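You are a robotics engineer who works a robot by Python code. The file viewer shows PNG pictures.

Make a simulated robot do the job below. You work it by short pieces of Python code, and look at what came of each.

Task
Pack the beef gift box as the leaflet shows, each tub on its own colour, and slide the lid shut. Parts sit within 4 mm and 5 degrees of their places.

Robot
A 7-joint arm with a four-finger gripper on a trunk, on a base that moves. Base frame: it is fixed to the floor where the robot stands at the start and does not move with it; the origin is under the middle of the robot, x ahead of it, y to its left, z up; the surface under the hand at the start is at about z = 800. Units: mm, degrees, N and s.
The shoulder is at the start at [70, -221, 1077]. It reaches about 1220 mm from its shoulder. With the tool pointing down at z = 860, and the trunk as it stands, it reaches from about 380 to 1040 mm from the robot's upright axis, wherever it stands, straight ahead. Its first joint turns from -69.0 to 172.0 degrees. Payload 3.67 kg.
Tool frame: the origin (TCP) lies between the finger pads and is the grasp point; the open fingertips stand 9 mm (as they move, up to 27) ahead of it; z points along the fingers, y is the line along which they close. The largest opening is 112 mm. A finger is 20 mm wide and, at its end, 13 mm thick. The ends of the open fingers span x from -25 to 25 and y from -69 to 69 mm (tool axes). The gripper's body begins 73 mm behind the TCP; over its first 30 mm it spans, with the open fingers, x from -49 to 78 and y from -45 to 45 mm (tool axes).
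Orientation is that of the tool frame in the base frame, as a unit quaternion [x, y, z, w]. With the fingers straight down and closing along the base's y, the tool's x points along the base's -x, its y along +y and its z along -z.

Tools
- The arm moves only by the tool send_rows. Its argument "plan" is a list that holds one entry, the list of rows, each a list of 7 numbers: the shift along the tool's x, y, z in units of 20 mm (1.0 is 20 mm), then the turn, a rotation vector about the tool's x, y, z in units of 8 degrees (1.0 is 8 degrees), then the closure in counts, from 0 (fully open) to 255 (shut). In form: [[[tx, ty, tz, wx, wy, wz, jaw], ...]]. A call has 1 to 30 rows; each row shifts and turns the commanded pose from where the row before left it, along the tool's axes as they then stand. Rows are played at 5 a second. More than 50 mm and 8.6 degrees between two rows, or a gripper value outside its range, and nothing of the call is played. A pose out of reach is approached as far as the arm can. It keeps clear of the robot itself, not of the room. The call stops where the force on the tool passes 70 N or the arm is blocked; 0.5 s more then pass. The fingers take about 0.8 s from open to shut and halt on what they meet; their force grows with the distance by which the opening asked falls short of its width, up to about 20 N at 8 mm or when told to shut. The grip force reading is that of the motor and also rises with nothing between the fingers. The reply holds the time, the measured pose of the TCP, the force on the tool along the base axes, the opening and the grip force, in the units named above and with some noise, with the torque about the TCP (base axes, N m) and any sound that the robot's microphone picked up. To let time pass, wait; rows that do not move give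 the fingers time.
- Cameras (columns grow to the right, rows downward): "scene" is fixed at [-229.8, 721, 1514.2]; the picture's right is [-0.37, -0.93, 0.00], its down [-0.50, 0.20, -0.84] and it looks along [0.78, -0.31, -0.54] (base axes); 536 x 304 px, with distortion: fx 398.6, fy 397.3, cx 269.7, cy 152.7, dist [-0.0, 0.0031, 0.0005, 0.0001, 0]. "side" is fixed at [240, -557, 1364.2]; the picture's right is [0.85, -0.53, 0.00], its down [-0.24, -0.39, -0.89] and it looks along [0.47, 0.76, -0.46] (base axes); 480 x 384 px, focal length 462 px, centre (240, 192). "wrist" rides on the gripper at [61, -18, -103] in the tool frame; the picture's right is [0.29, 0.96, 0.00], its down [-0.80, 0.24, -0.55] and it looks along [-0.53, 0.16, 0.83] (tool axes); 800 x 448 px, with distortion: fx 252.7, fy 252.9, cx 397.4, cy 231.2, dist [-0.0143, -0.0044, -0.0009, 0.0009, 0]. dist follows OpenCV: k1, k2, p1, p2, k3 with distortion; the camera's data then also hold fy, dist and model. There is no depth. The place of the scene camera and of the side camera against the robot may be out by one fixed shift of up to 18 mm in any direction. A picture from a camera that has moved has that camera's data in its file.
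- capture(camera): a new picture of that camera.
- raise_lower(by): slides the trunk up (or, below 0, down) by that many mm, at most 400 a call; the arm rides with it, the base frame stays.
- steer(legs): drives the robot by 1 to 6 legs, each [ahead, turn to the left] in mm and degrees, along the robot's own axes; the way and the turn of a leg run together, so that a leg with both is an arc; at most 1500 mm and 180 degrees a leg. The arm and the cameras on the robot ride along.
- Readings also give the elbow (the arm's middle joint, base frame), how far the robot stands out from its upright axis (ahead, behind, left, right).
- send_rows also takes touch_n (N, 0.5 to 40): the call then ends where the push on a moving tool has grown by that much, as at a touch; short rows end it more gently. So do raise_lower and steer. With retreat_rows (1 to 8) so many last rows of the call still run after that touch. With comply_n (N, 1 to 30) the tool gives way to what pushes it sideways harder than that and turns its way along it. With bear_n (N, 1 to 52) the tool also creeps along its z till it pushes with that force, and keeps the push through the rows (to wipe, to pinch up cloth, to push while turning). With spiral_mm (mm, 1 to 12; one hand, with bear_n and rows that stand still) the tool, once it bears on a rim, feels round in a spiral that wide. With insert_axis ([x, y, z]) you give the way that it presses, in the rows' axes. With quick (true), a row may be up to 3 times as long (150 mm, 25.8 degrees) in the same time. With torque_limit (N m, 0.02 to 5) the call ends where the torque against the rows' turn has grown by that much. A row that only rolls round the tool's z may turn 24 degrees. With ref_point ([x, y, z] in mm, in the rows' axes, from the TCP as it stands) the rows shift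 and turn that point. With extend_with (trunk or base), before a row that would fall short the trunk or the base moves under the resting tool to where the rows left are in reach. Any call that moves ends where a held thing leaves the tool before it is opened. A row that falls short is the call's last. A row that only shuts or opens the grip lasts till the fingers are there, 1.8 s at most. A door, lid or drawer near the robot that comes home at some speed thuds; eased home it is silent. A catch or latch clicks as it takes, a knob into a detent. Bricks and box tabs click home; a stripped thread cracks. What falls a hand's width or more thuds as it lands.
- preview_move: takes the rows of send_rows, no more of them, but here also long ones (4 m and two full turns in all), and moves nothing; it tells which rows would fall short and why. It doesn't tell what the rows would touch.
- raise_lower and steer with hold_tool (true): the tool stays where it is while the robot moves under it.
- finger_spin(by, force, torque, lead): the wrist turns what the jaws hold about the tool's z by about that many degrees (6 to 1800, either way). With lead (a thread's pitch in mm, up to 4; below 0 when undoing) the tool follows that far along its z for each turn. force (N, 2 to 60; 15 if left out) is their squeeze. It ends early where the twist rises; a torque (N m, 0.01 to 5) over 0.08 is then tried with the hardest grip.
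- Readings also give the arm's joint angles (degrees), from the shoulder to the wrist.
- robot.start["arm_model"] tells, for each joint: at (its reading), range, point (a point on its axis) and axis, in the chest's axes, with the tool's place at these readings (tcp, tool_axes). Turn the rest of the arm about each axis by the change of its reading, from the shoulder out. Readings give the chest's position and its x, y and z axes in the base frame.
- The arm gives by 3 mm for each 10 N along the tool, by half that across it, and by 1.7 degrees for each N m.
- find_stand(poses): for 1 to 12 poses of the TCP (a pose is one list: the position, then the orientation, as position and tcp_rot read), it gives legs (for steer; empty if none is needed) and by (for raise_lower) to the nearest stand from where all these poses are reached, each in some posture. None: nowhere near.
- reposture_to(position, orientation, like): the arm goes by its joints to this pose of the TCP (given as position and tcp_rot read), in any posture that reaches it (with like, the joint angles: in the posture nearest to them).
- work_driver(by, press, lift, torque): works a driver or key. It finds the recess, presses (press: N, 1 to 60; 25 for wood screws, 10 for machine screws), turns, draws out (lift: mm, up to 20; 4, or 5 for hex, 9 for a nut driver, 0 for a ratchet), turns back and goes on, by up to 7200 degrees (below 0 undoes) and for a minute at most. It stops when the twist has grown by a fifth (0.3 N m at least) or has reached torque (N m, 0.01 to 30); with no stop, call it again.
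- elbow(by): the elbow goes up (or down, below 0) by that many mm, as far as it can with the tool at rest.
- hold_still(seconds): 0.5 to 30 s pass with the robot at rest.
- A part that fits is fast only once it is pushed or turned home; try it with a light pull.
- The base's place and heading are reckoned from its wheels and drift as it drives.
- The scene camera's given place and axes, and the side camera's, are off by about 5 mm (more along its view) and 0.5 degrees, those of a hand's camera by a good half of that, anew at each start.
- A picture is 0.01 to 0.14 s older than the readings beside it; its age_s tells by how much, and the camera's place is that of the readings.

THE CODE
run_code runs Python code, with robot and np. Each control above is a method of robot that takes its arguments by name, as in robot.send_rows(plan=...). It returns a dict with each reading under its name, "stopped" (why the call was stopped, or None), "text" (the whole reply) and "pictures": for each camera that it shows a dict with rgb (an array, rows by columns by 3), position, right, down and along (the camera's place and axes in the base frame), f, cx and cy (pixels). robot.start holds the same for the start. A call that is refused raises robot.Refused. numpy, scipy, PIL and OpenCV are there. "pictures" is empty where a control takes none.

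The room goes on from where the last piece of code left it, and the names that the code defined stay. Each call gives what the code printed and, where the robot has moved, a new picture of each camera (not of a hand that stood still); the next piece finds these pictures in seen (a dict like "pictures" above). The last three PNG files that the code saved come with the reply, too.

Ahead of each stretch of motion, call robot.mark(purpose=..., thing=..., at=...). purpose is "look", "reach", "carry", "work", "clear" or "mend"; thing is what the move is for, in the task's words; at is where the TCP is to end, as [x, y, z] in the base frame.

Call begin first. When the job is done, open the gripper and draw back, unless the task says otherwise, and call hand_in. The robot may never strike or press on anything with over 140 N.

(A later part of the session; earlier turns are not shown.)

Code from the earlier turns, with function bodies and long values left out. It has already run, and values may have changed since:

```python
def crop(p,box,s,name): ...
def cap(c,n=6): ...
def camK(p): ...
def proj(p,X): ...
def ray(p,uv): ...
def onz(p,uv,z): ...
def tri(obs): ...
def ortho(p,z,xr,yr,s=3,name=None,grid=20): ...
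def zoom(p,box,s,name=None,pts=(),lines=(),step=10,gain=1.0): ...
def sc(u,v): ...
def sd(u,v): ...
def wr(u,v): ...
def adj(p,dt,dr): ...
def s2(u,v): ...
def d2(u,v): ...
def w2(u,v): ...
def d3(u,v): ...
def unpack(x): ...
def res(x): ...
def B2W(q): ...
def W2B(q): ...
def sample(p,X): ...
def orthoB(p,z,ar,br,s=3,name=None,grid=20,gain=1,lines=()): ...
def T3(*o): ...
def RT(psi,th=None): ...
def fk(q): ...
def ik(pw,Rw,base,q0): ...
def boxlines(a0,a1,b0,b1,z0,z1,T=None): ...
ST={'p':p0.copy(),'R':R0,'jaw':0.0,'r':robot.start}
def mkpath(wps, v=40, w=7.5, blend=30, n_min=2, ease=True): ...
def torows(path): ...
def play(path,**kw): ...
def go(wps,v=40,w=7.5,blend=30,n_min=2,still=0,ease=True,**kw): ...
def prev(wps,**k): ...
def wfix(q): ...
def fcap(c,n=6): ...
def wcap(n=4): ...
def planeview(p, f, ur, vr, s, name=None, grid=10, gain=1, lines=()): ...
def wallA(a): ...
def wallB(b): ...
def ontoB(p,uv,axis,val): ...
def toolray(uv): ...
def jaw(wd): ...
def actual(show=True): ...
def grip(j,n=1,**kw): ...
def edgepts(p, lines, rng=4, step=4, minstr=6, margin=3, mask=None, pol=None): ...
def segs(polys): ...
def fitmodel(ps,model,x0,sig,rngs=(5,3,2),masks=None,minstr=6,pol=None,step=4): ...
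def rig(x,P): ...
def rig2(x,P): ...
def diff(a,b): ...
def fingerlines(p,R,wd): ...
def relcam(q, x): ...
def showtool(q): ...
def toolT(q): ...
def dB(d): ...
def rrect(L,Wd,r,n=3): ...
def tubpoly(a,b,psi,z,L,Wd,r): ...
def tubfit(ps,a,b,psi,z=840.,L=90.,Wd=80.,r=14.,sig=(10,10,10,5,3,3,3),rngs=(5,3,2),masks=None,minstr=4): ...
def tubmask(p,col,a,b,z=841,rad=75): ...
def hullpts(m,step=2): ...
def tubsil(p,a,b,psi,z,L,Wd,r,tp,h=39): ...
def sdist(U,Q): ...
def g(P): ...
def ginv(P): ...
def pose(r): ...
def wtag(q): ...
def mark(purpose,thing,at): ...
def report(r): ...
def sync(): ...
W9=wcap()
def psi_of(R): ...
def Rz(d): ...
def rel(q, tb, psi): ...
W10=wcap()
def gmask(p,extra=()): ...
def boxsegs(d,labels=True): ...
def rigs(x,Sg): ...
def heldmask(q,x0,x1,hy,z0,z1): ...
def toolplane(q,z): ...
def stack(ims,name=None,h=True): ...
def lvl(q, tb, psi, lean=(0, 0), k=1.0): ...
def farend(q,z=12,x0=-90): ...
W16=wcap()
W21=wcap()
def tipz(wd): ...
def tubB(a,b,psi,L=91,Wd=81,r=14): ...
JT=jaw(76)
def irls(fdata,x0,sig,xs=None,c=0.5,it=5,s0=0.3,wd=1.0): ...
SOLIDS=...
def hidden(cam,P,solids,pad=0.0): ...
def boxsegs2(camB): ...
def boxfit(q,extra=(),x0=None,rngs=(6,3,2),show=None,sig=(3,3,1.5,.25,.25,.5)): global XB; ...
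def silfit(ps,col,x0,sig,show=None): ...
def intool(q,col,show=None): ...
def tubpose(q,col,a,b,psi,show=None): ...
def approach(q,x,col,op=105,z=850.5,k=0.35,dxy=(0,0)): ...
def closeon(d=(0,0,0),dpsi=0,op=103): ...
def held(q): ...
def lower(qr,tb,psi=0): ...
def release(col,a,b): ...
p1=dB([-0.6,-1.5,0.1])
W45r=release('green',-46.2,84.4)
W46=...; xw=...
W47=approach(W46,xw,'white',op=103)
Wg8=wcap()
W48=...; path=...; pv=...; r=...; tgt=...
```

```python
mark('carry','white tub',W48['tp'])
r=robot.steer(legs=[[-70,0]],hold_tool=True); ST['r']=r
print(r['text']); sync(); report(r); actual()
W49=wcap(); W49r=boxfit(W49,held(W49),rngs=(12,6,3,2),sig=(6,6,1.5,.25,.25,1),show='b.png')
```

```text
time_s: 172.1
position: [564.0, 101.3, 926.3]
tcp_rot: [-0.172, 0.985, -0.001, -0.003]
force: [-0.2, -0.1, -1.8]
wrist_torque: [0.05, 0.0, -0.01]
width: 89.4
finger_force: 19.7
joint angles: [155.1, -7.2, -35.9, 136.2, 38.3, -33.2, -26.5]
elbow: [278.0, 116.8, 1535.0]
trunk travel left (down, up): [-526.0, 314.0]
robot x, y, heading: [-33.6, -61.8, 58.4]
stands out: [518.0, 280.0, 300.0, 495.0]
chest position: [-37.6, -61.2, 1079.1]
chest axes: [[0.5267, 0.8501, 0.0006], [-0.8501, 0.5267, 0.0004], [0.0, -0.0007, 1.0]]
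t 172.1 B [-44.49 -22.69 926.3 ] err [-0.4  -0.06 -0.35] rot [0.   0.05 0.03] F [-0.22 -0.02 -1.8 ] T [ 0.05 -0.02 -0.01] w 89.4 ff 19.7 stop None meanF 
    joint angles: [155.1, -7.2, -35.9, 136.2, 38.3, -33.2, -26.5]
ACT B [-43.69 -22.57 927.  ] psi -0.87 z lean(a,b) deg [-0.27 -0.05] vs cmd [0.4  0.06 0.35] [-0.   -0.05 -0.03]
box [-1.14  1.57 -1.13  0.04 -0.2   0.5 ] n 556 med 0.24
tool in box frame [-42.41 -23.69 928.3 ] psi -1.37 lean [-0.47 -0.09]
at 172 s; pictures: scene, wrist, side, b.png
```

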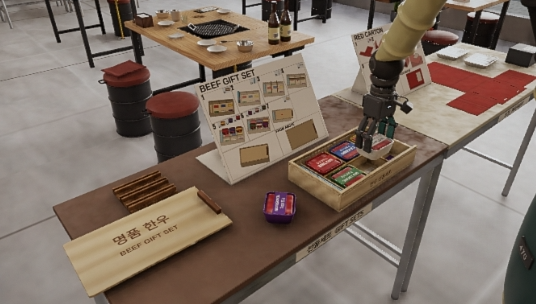

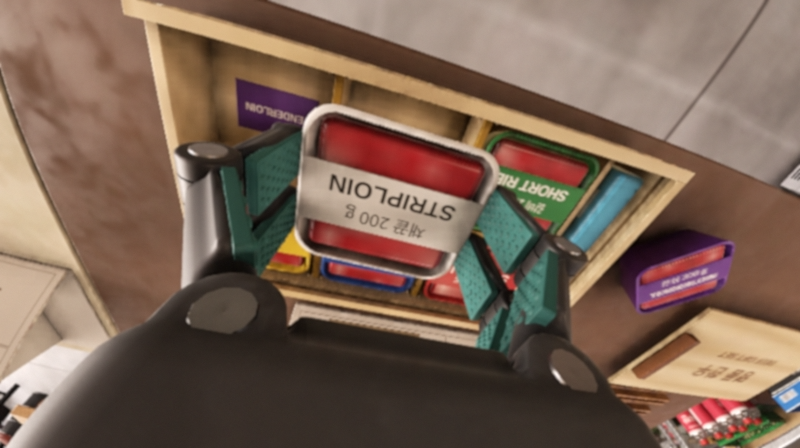

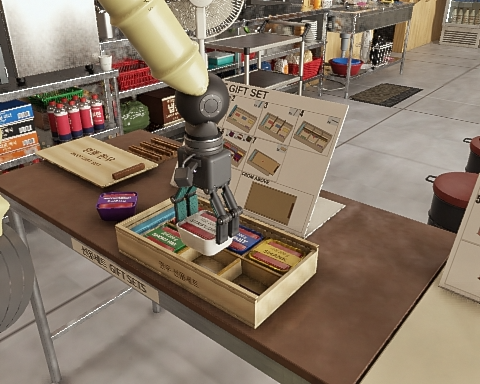

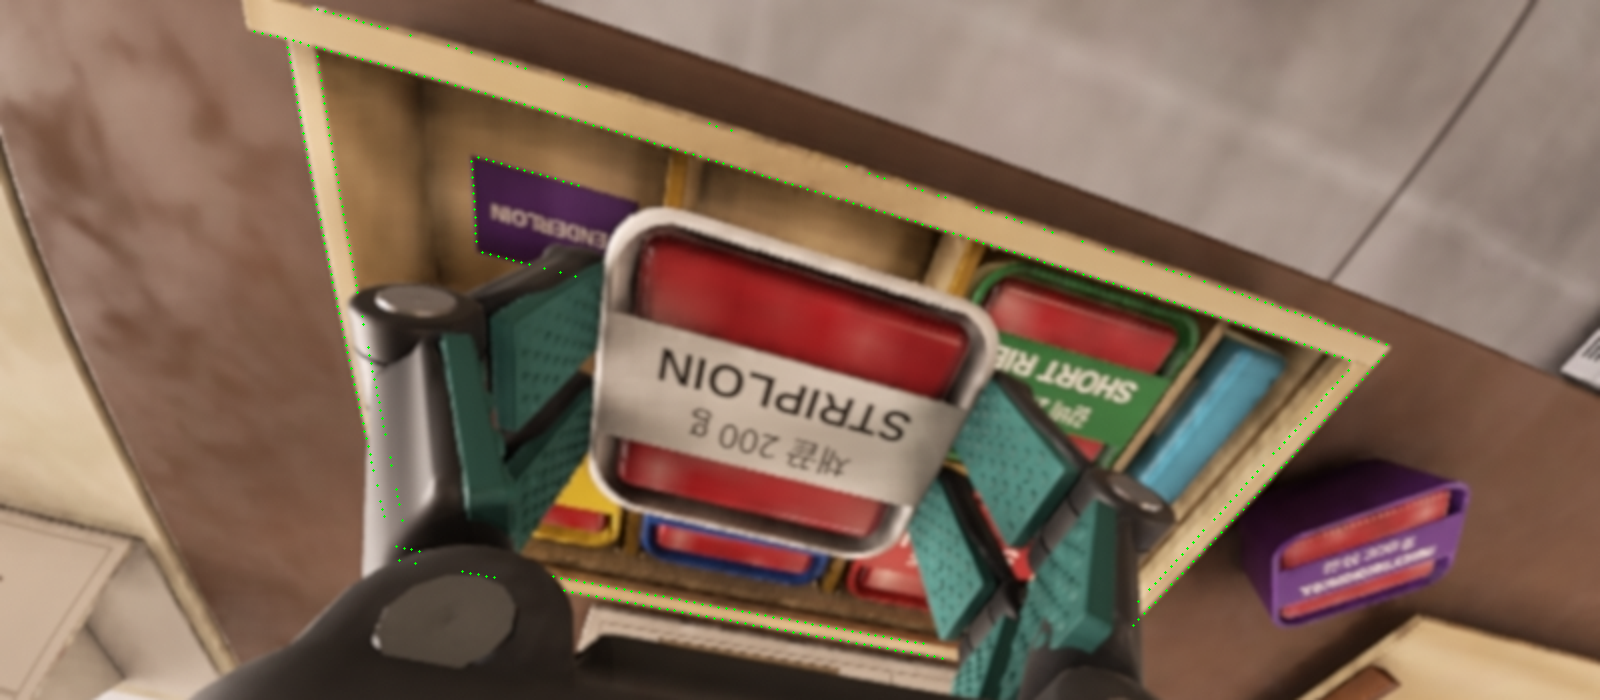

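```python
mark('carry','white tub',B2W([-45.6,-18.4,865]))
tp,tR=lvl(W49r,[-45.6,-18.5,865.2],0,k=0.7)
r=go([(tp+[0,0,53],tR,JT),(tp,tR,JT)],v=8,blend=4,touch_n=3.5); actual()
W50=wcap(); W50r=boxfit(W50,held(W50),show='b.png')
```

```text
t 175.2 B [-47.46 -16.66 862.4 ] err [-0.13  0.8  -1.15] rot [0.46 0.05 0.17] F [-0.12 -0.6  -2.1 ] T [0.03 0.03 0.01] w 89.4 ff 19.8 stop None meanF 
    joint angles: [151.2, 0.1, -30.8, 137.4, 41.2, -22.4, -29.7]
ACT B [-45.45 -17.32 863.99] psi 0.62 z lean(a,b) deg [-0.02  0.31] vs cmd [1.88 0.14 0.43] [0.3  0.03 0.09]
box [-0.1  -1.53 -1.06  0.67 -0.1   0.53] n 616 med 0.37
tool in box frame [-45.43 -14.96 865.31] psi 0.09 lean [-0.12 -0.35]
at 175 s; pictures: scene, wrist, side, b.png
```

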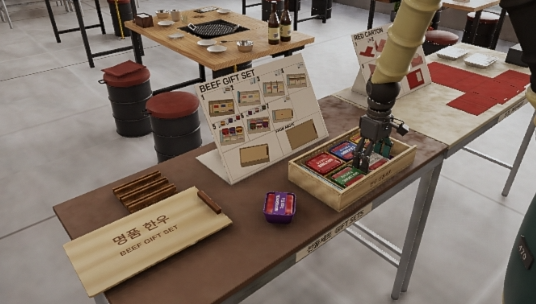

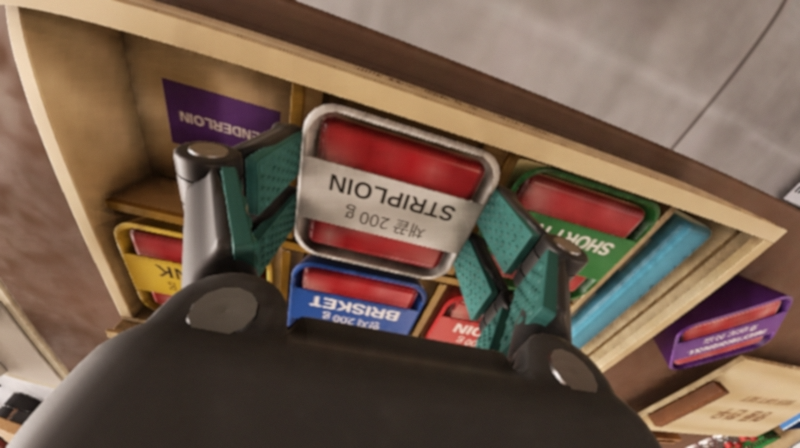

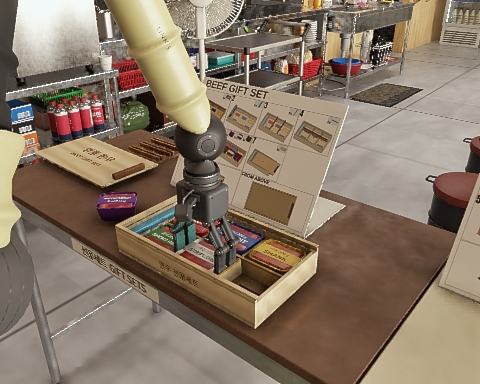

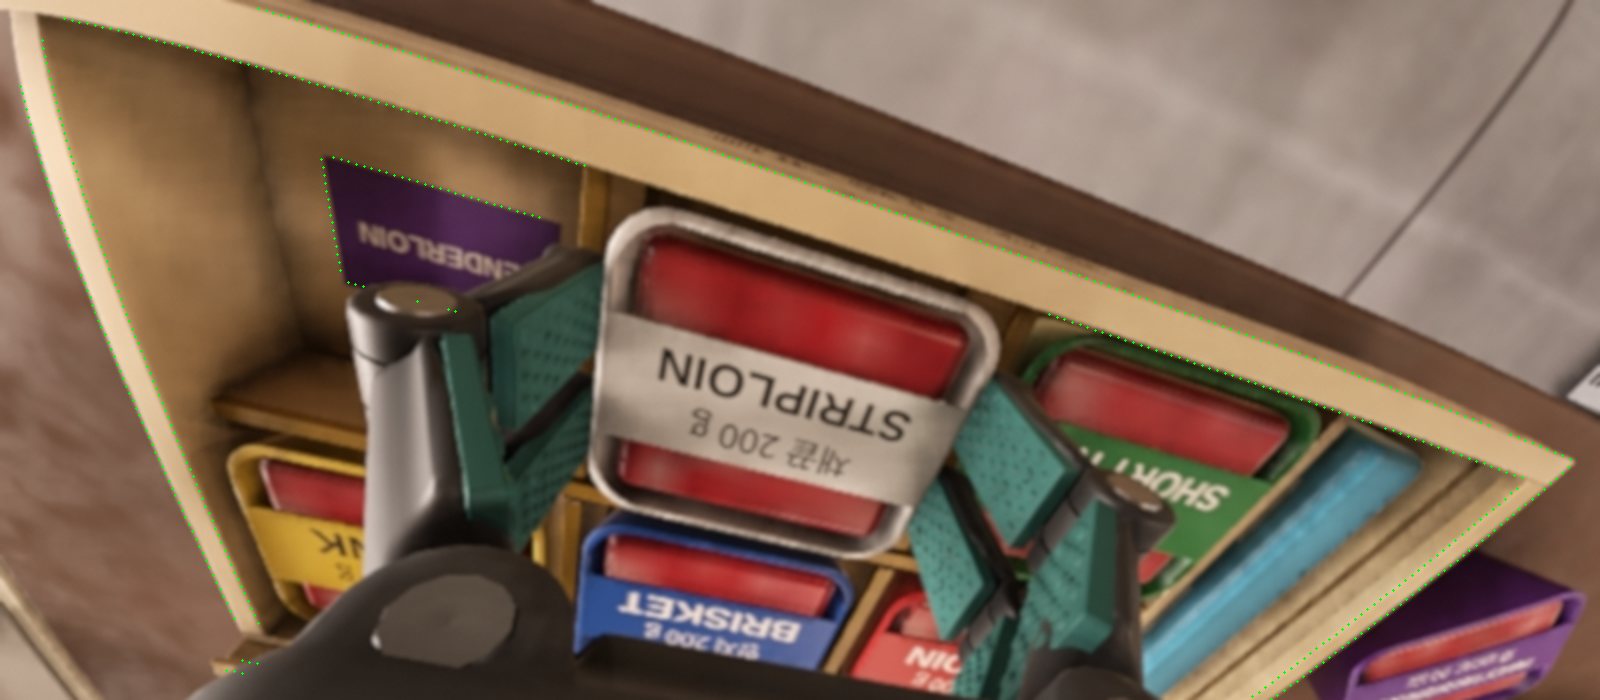

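```python
W50s=boxfit(W50,held(W50),x0=[-1,1.3,0,0,0,.45],sig=(2,2,1,.05,.05,.3))
stack([orthoB(q,843.5,(-100,50),(-100,70),4.4,grid=10) for q in (W50r,W50s)],'a.png')
```

```text
box [-0.2   0.88 -0.74  0.11 -0.03  0.47] n 622 med 0.36
tool in box frame [-45.38 -17.77 864.78] psi 0.14 lean [-0.04  0.21]
at 175 s; pictures: a.png
```

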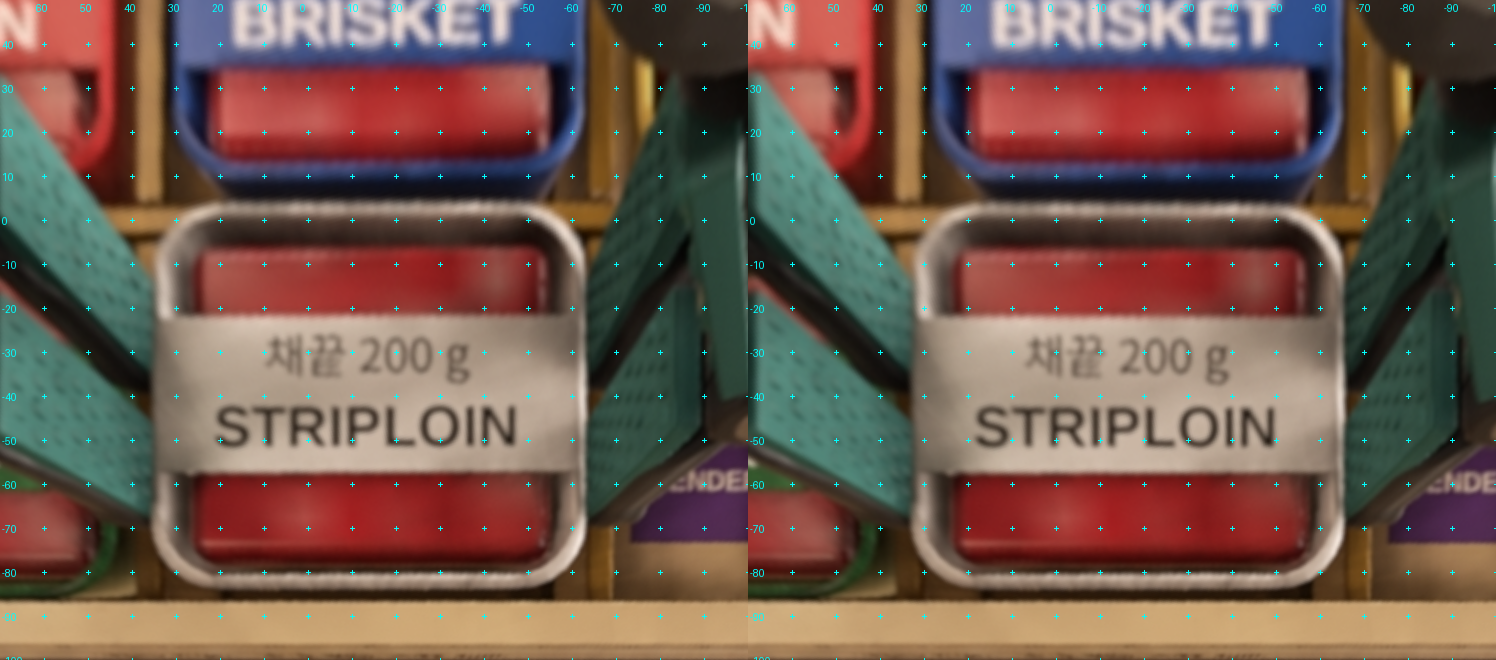

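```python
mark('clear','white tub',ST['p']+[0,0,60])
r=grip(jaw(99)); W51=wcap(); W51r=boxfit(W51,held(W51),x0=[-1,1.3,0,0,0,.45],sig=(2,2,1,.05,.05,.3))
SOLIDS.append((-86,-6,-63,27,807,846))
orthoB(W51r,846.5,(-100,10),(-85,50),4.5,'c.png',grid=10,lines=[tubB(-46.25,-18.2,0,90,80)])
tgt=B2W([-3,303,910])
path=mkpath([(dB([0,0,62]),Rz(-4)*ST['R'],jaw(101)),(B2W([-8,275,930]),RT(-126),jaw(104)),(tgt,RT(-136.3),jaw(104))],v=42,w=7.8,blend=22)
pv=robot.preview_move(plan=[torows(path)])['text']; print(len(path),pv)
if 'every row' in pv:
    mark('reach','purple tub',tgt)
    r=play(path); actual()
    W52=wcap(); D52=fcap('side')
    xp=tubpose(W52,'purple',-3,303,-136.3,'b.png')
```

```text
t 175.8 B [-48.8  -18.51 862.1 ] err [-1.47 -1.04 -1.45] rot [0.46 0.05 0.17] F [-0.57 -0.1  -0.2 ] T [0.01 0.02 0.01] w 98.4 ff 0.3 stop None meanF [ 0.17 -0.01 -1.15]
    joint angles: [151.3, 0.2, -30.8, 137.5, 41.1, -22.3, -29.8]
box [-1.81  1.6  -1.86  0.14  0.01  0.56] n 623 med 0.33
tool in box frame [-45.98 -18.53 864.85] psi 0.14 lean [-0.05  0.21]
21 every row is in reach
t 182.9 B [ -1.96 303.31 909.8 ] err [ 1.04  0.31 -0.2 ] rot [-0.09 -0.14  0.1 ] F [ 0.58 -1.29  0.2 ] T [-0.01  0.   -0.01] w 104.4 ff 0.0 stop None meanF 
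    joint angles: [147.5, -13.4, -6.9, 112.2, 24.3, -38.5, 155.7]
ACT B [ -0.85 304.38 911.69] psi -136.37 z lean(a,b) deg [ 0.06 -0.23] vs cmd [2.15 1.38 1.69] [-0.23 -0.06 -0.07]
purple [  -4.59  305.56 -136.29  840.3    90.14   80.05   15.      9.  ] n 227 med 0.2 inl 0.97
at 183 s; pictures: scene, wrist, side, c.png, b.png
```

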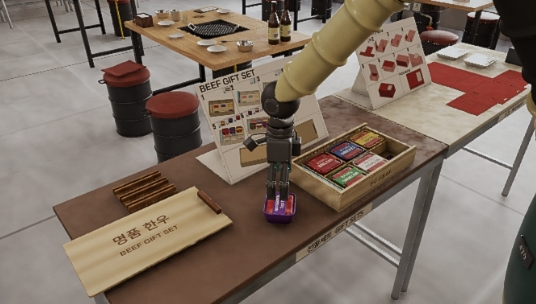

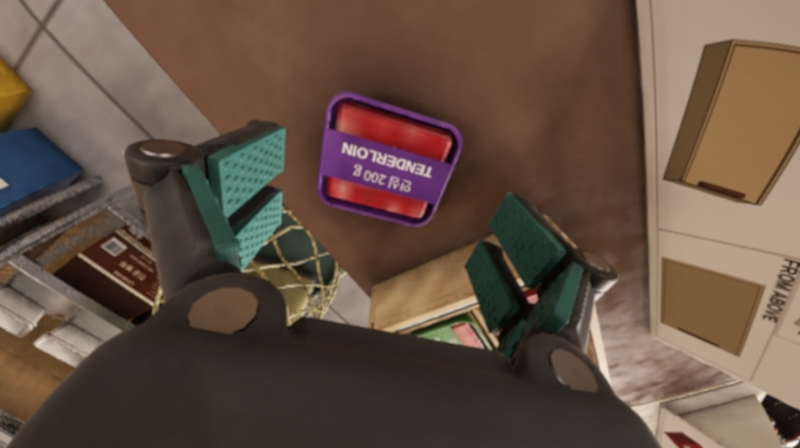

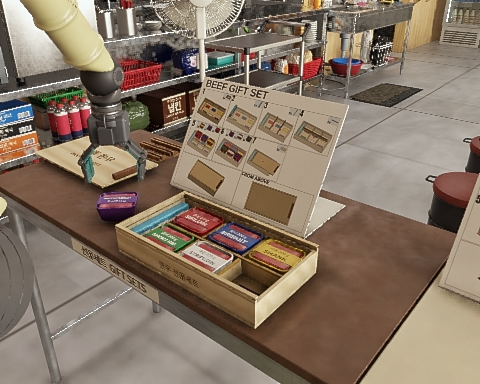

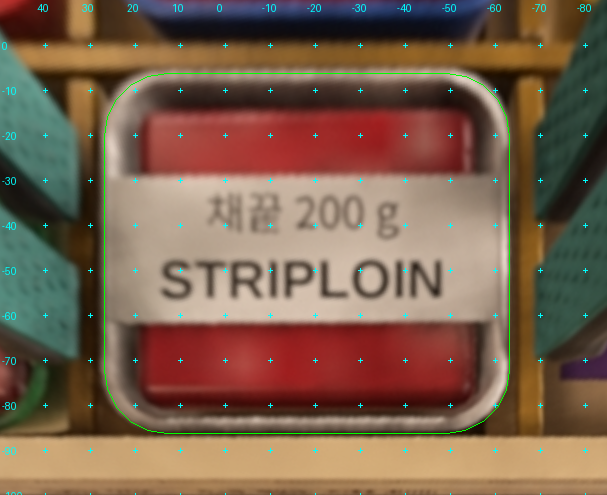

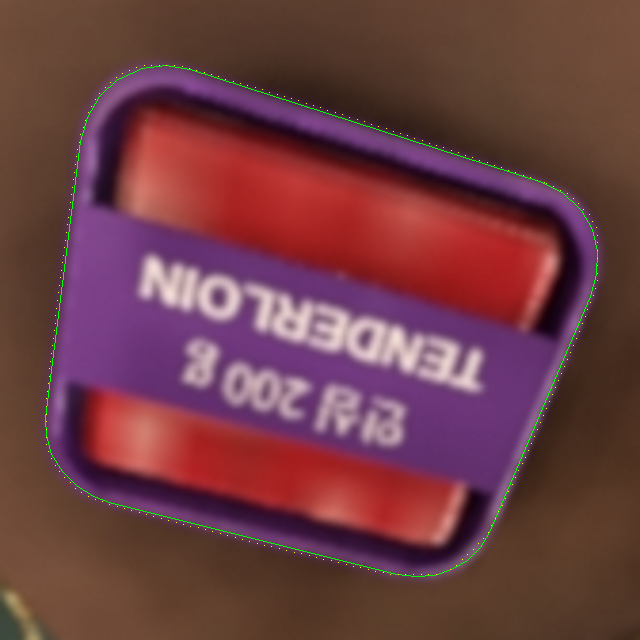

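```python
W53=approach(W52,xp,'purple',op=103,k=0.5)
intool(W53,'purple')
planeview(W53,toolplane(W53,10.3),(-50,50),(-60,60),6,'b.png',grid=10)
```

```text
t 185.8 B [ -5.93 305.55 849.6 ] err [-0.25  0.68  0.44] rot [-0.22 -0.05  0.19] F [-0.14  0.48  0.1 ] T [ 0.01  0.03 -0.01] w 103.6 ff 0.1 stop None meanF 
    joint angles: [142.2, -13.0, -6.0, 112.8, 26.3, -32.6, 154.3]
ACT B [ -5.57 306.19 849.32] psi -136.23 z lean(a,b) deg [-0.06 -0.09] vs cmd [0.11 1.32 0.16] [-0.09  0.06  0.05]
purple [  -5.21  305.3  -136.08  838.98   90.01   79.99   14.99    9.  ] n 300 med 0.22 inl 0.86
in tool [-0.35  0.89 10.34] dpsi 0.15
at 186 s; pictures: scene, wrist, side, b.png
```

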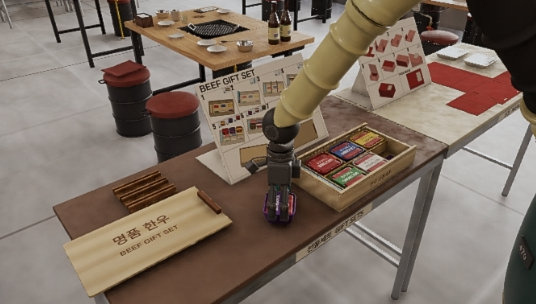

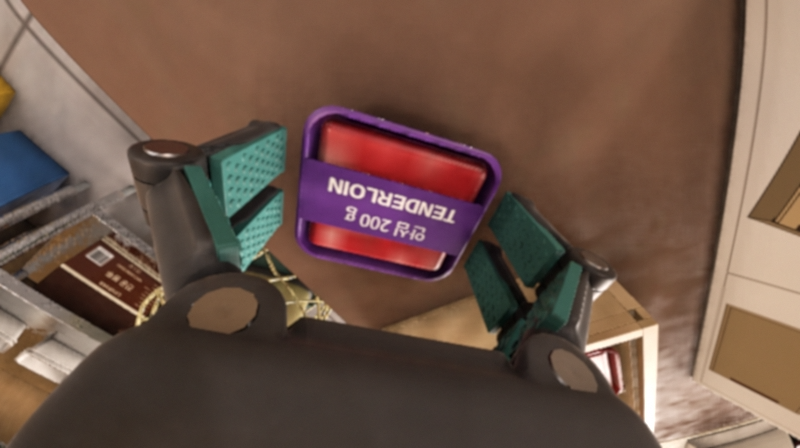

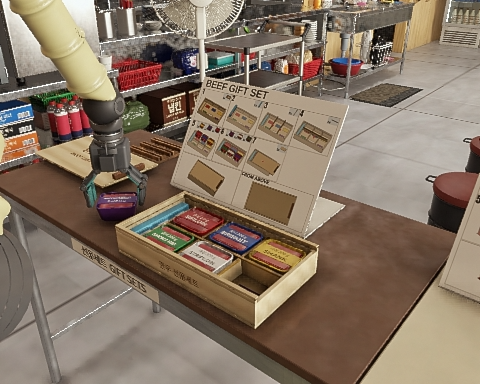

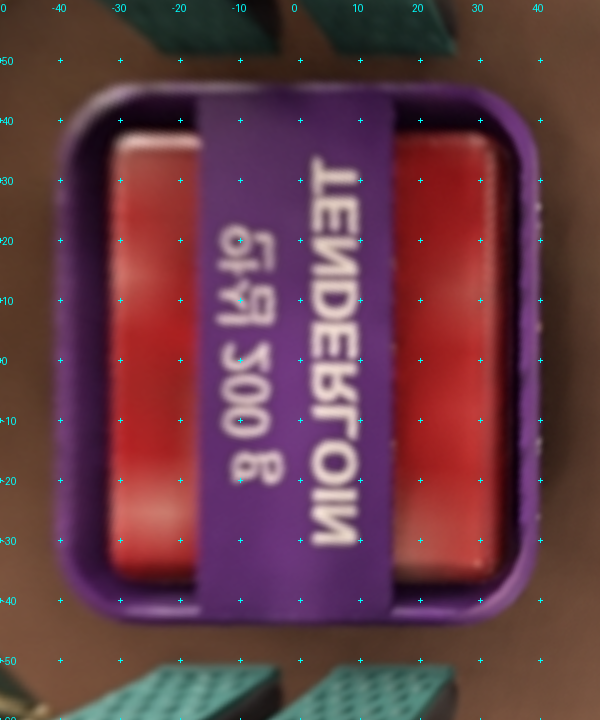

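```python
r=closeon((0,0.9,-0.4),0.1,op=101)
Wg9=wcap(); actual()
if r['width']>84 and r['finger_force']>8:
    tgt=B2W([-47,-119.5,922])
    path=mkpath([(dB([0,0,88]),Rz(5)*ST['R'],JT),(B2W([-42,-95,937]),RT(-6),JT),(tgt,RT(0.3),JT)],v=36,w=7.6,blend=20)
    pv=robot.preview_move(plan=[torows(path)[:30]])['text']; print(len(path),pv)
    if 'every row' in pv:
        mark('carry','purple tub',tgt)
        r=play(path); actual()
        W54=wcap(); D54=fcap('side')
        W54r=boxfit(W54,held(W54),show='b.png',x0=[-1,1.3,0,0,0,.45],sig=(2,2,1,.08,.08,.3))
        stack([planeview(q,toolplane(q,10.3),(-50,50),(-60,60),6,grid=10) for q in (Wg9,W54)],'c.png')
```

```text
t 187.0 B [ -5.53 304.33 849.2 ] err [-0.48  0.12 -0.36] rot [-0.22 -0.05  0.09] F [-0.47  1.03 -0.4 ] T [-0.06 -0.01  0.01] w 89.7 ff 20.0 stop None meanF [0.24 0.2  0.13]
    joint angles: [142.3, -12.9, -6.0, 112.9, 26.3, -32.6, 154.2]
ACT B [ -4.88 304.87 849.71] psi -136.15 z lean(a,b) deg [-0.05 -0.08] vs cmd [0.17 0.65 0.15] [-0.08  0.05  0.03]
22 every row is in reach
t 192.0 B [ -45.54 -117.18  922.9 ] err [1.46 2.32 0.9 ] rot [-0.13 -0.09 -0.07] F [ 0.73 -0.06 -2.1 ] T [-0.02  0.03 -0.03] w 89.7 ff 20.3 stop None meanF 
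    joint angles: [169.5, 14.8, -37.7, 137.5, -11.9, -25.5, 8.4]
ACT B [ -45.53 -116.51  923.49] psi 0.07 z lean(a,b) deg [ 0.2  -0.05] vs cmd [1.47 2.99 1.49] [-0.05 -0.2  -0.23]
box [-0.92  2.35  0.06  0.01 -0.12  0.46] n 422 med 0.17
tool in box frame [ -45.36 -118.5   923.54] psi -0.39 lean [ 0.07 -0.06]
at 192 s; pictures: scene, wrist, side, b.png, c.png
```

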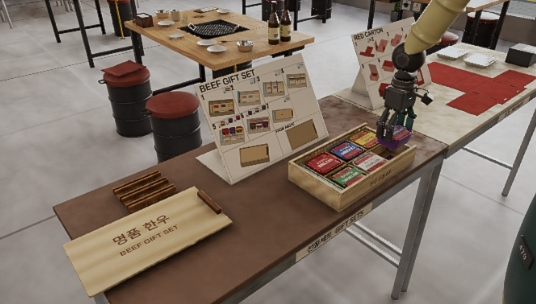

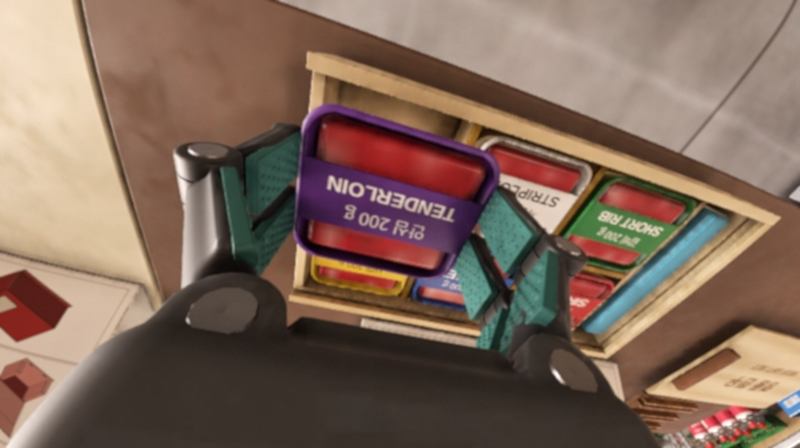

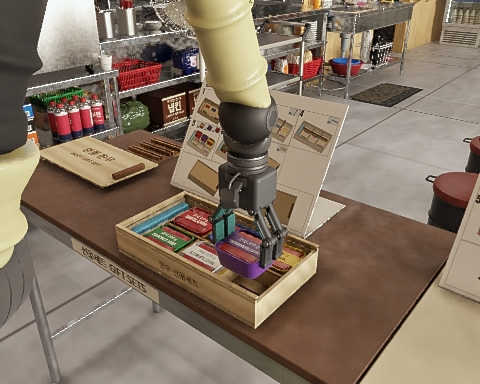

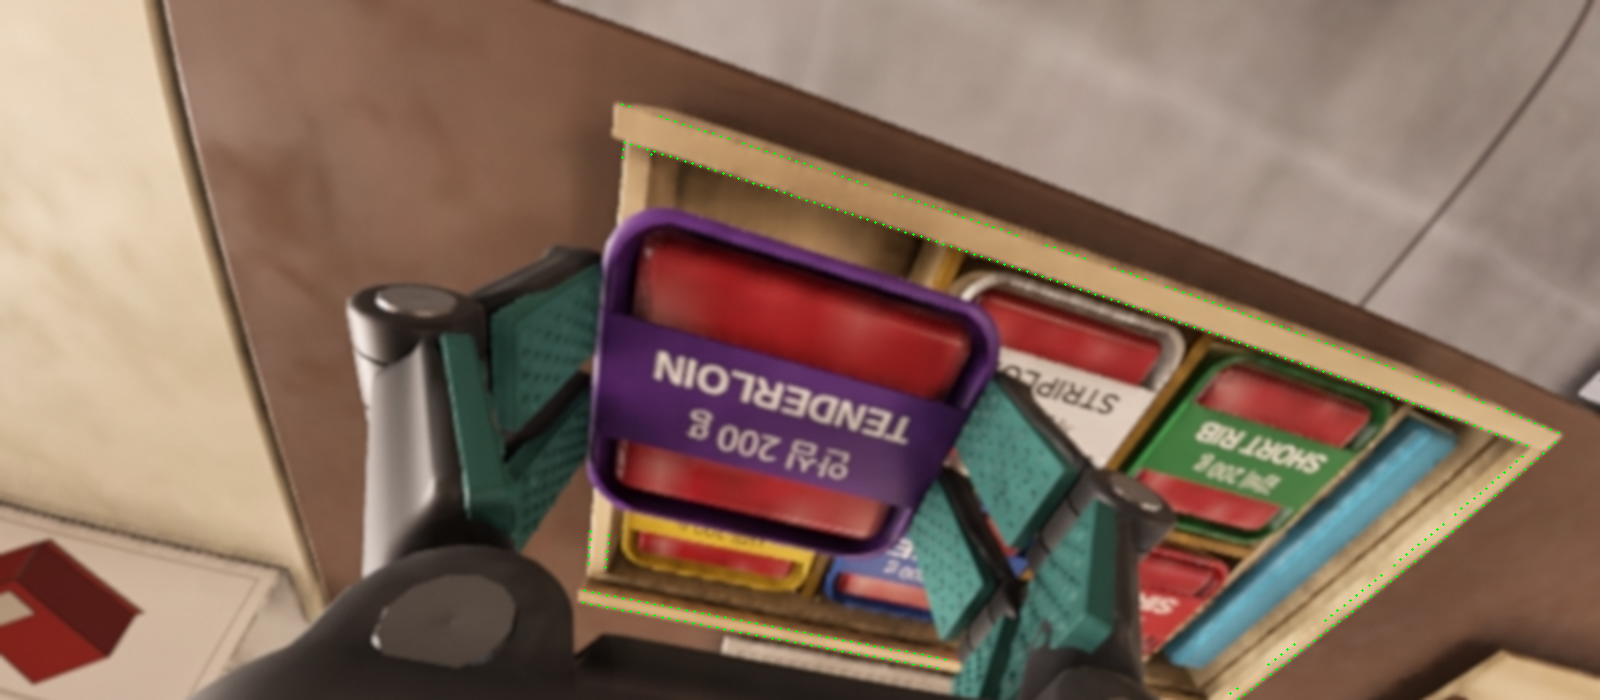

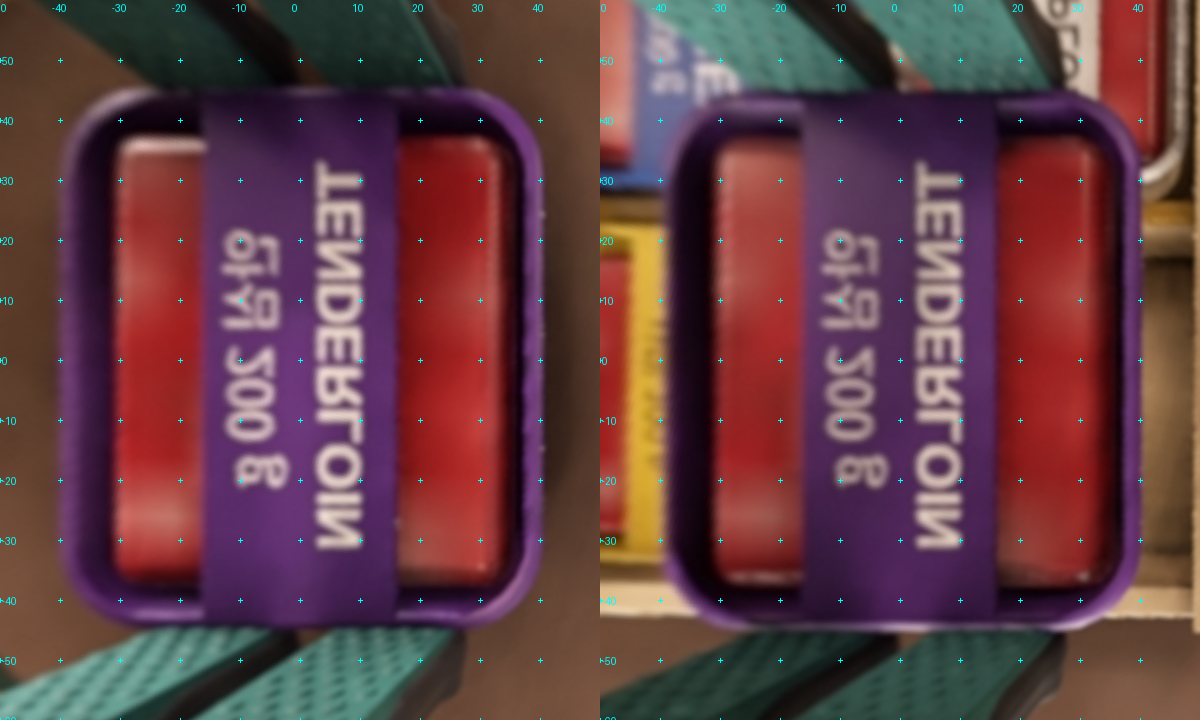

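```python
mark('carry','purple tub',B2W([-46,-120.8,872.3]))
tp,tR=lvl(W54r,[-45.8,-120.2,872.6],0,k=0.5)
r=go([(tp+[0,0,43],tR,JT),(tp,tR,JT)],v=8,blend=4,touch_n=3.5); actual()
W55=wcap(); W55r=boxfit(W55,held(W55),x0=[-1,1.5,0,0,0,.45],sig=(2,2,1,.08,.08,.3))
orthoB(W55r,852.8,(-110,20),(-195,-50),5,'a.png',grid=10)
```

```text
t 194.6 B [ -48.32 -120.62  873.6 ] err [-0.9   0.59  2.54] rot [-0.14 -0.02  0.  ] F [ 0.    0.85 -2.2 ] T [0.02 0.02 0.02] w 89.7 ff 19.7 stop None meanF 
    joint angles: [163.9, 18.1, -37.5, 138.3, -12.7, -18.3, 8.1]
ACT B [ -48.17 -120.39  873.42] psi 0.60 z lean(a,b) deg [ 0.04 -0.07] vs cmd [-0.74  0.82  2.36] [-0.1  -0.08 -0.1 ]
box [-2.    2.14 -0.75  0.07  0.03  0.54] n 332 med 0.25
tool in box frame [ -47.35 -122.03  874.31] psi 0.05 lean [ 0.07 -0.14]
at 195 s; pictures: scene, wrist, side, a.png
```

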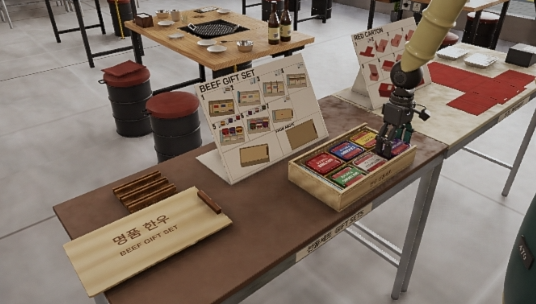

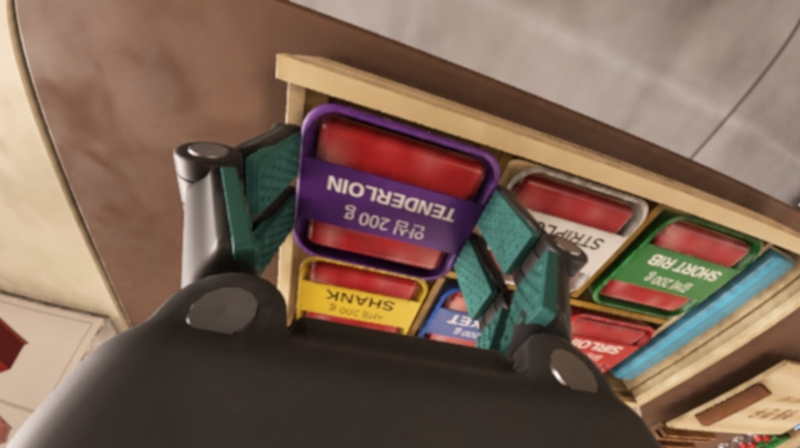

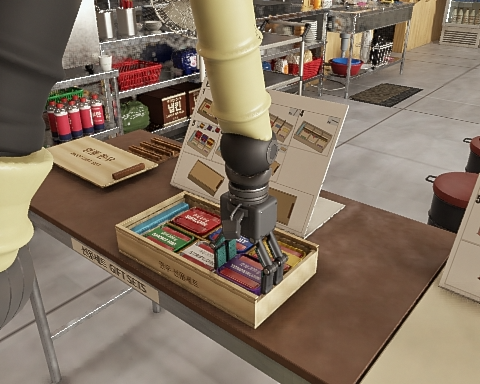

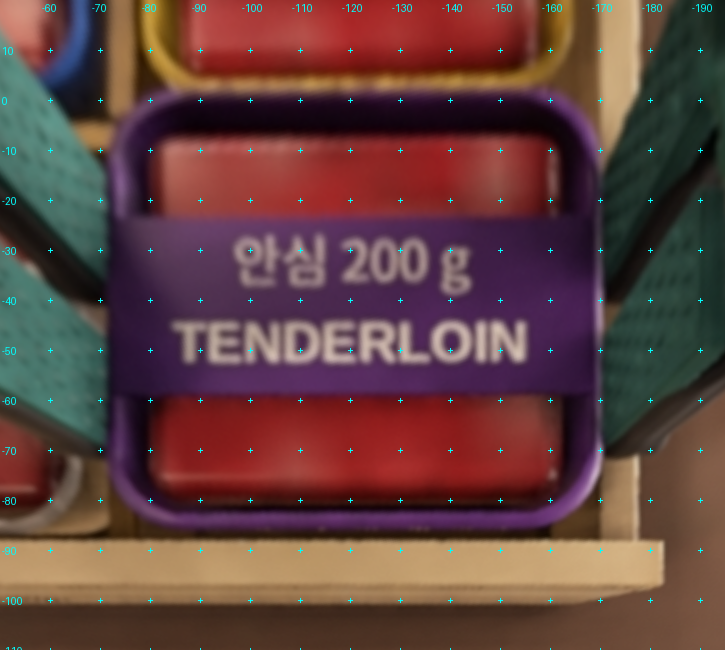

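```python
p1=dB([1.1,1.0,-1.5])
r=play([(p1,ST['R'],JT),(p1,ST['R'],JT)])
mark('clear','purple tub',ST['p']+[0,0,60])
r=grip(jaw(99)); W56=wcap(); W56r=boxfit(W56,held(W56),x0=[-1,1.5,0,0,0,.45],sig=(2,2,1,.08,.08,.3))
SOLIDS.append((-86,-6,-166,-76,807,846))
orthoB(W56r,846.5,(-110,20),(-195,-50),4.5,'c.png',grid=10,lines=[tubB(-46.25,-120.9,0,90,80)])
stack([orthoB(q,819.5,(20,240),(405,480),4.2,grid=10) for q in (W9,W10,W16,W21)],'a.png')
stack([zoom(W9,(495,0,735,135),6),zoom(W10,(600,0,800,150),5)],'b.png',h=False)
```

```text
t 195.1 B [ -46.35 -120.19  869.9 ] err [-0.02  0.02  0.34] rot [-0.14 -0.02  0.  ] F [-0.01 -0.32 -2.9 ] T [ 0.04 -0.01  0.  ] w 89.7 ff 20.0 stop None meanF 
    joint angles: [163.6, 18.2, -37.4, 138.2, -12.7, -18.2, 8.1]
t 195.9 B [ -46.26 -120.54  869.9 ] err [ 0.06 -0.33  0.34] rot [-0.03 -0.04  0.  ] F [-0.4   0.36  0.  ] T [0.01 0.01 0.  ] w 98.2 ff 0.2 stop None meanF [-0.08  0.05 -0.58]
    joint angles: [163.6, 18.3, -37.4, 138.1, -12.7, -18.2, 8.1]
box [-0.16  2.06 -1.43  0.09  0.01  0.53] n 341 med 0.22
tool in box frame [ -45.76 -121.94  872.46] psi 0.05 lean [ 0.06 -0.09]
at 196 s; pictures: scene, wrist, side, c.png, a.png, b.png
```

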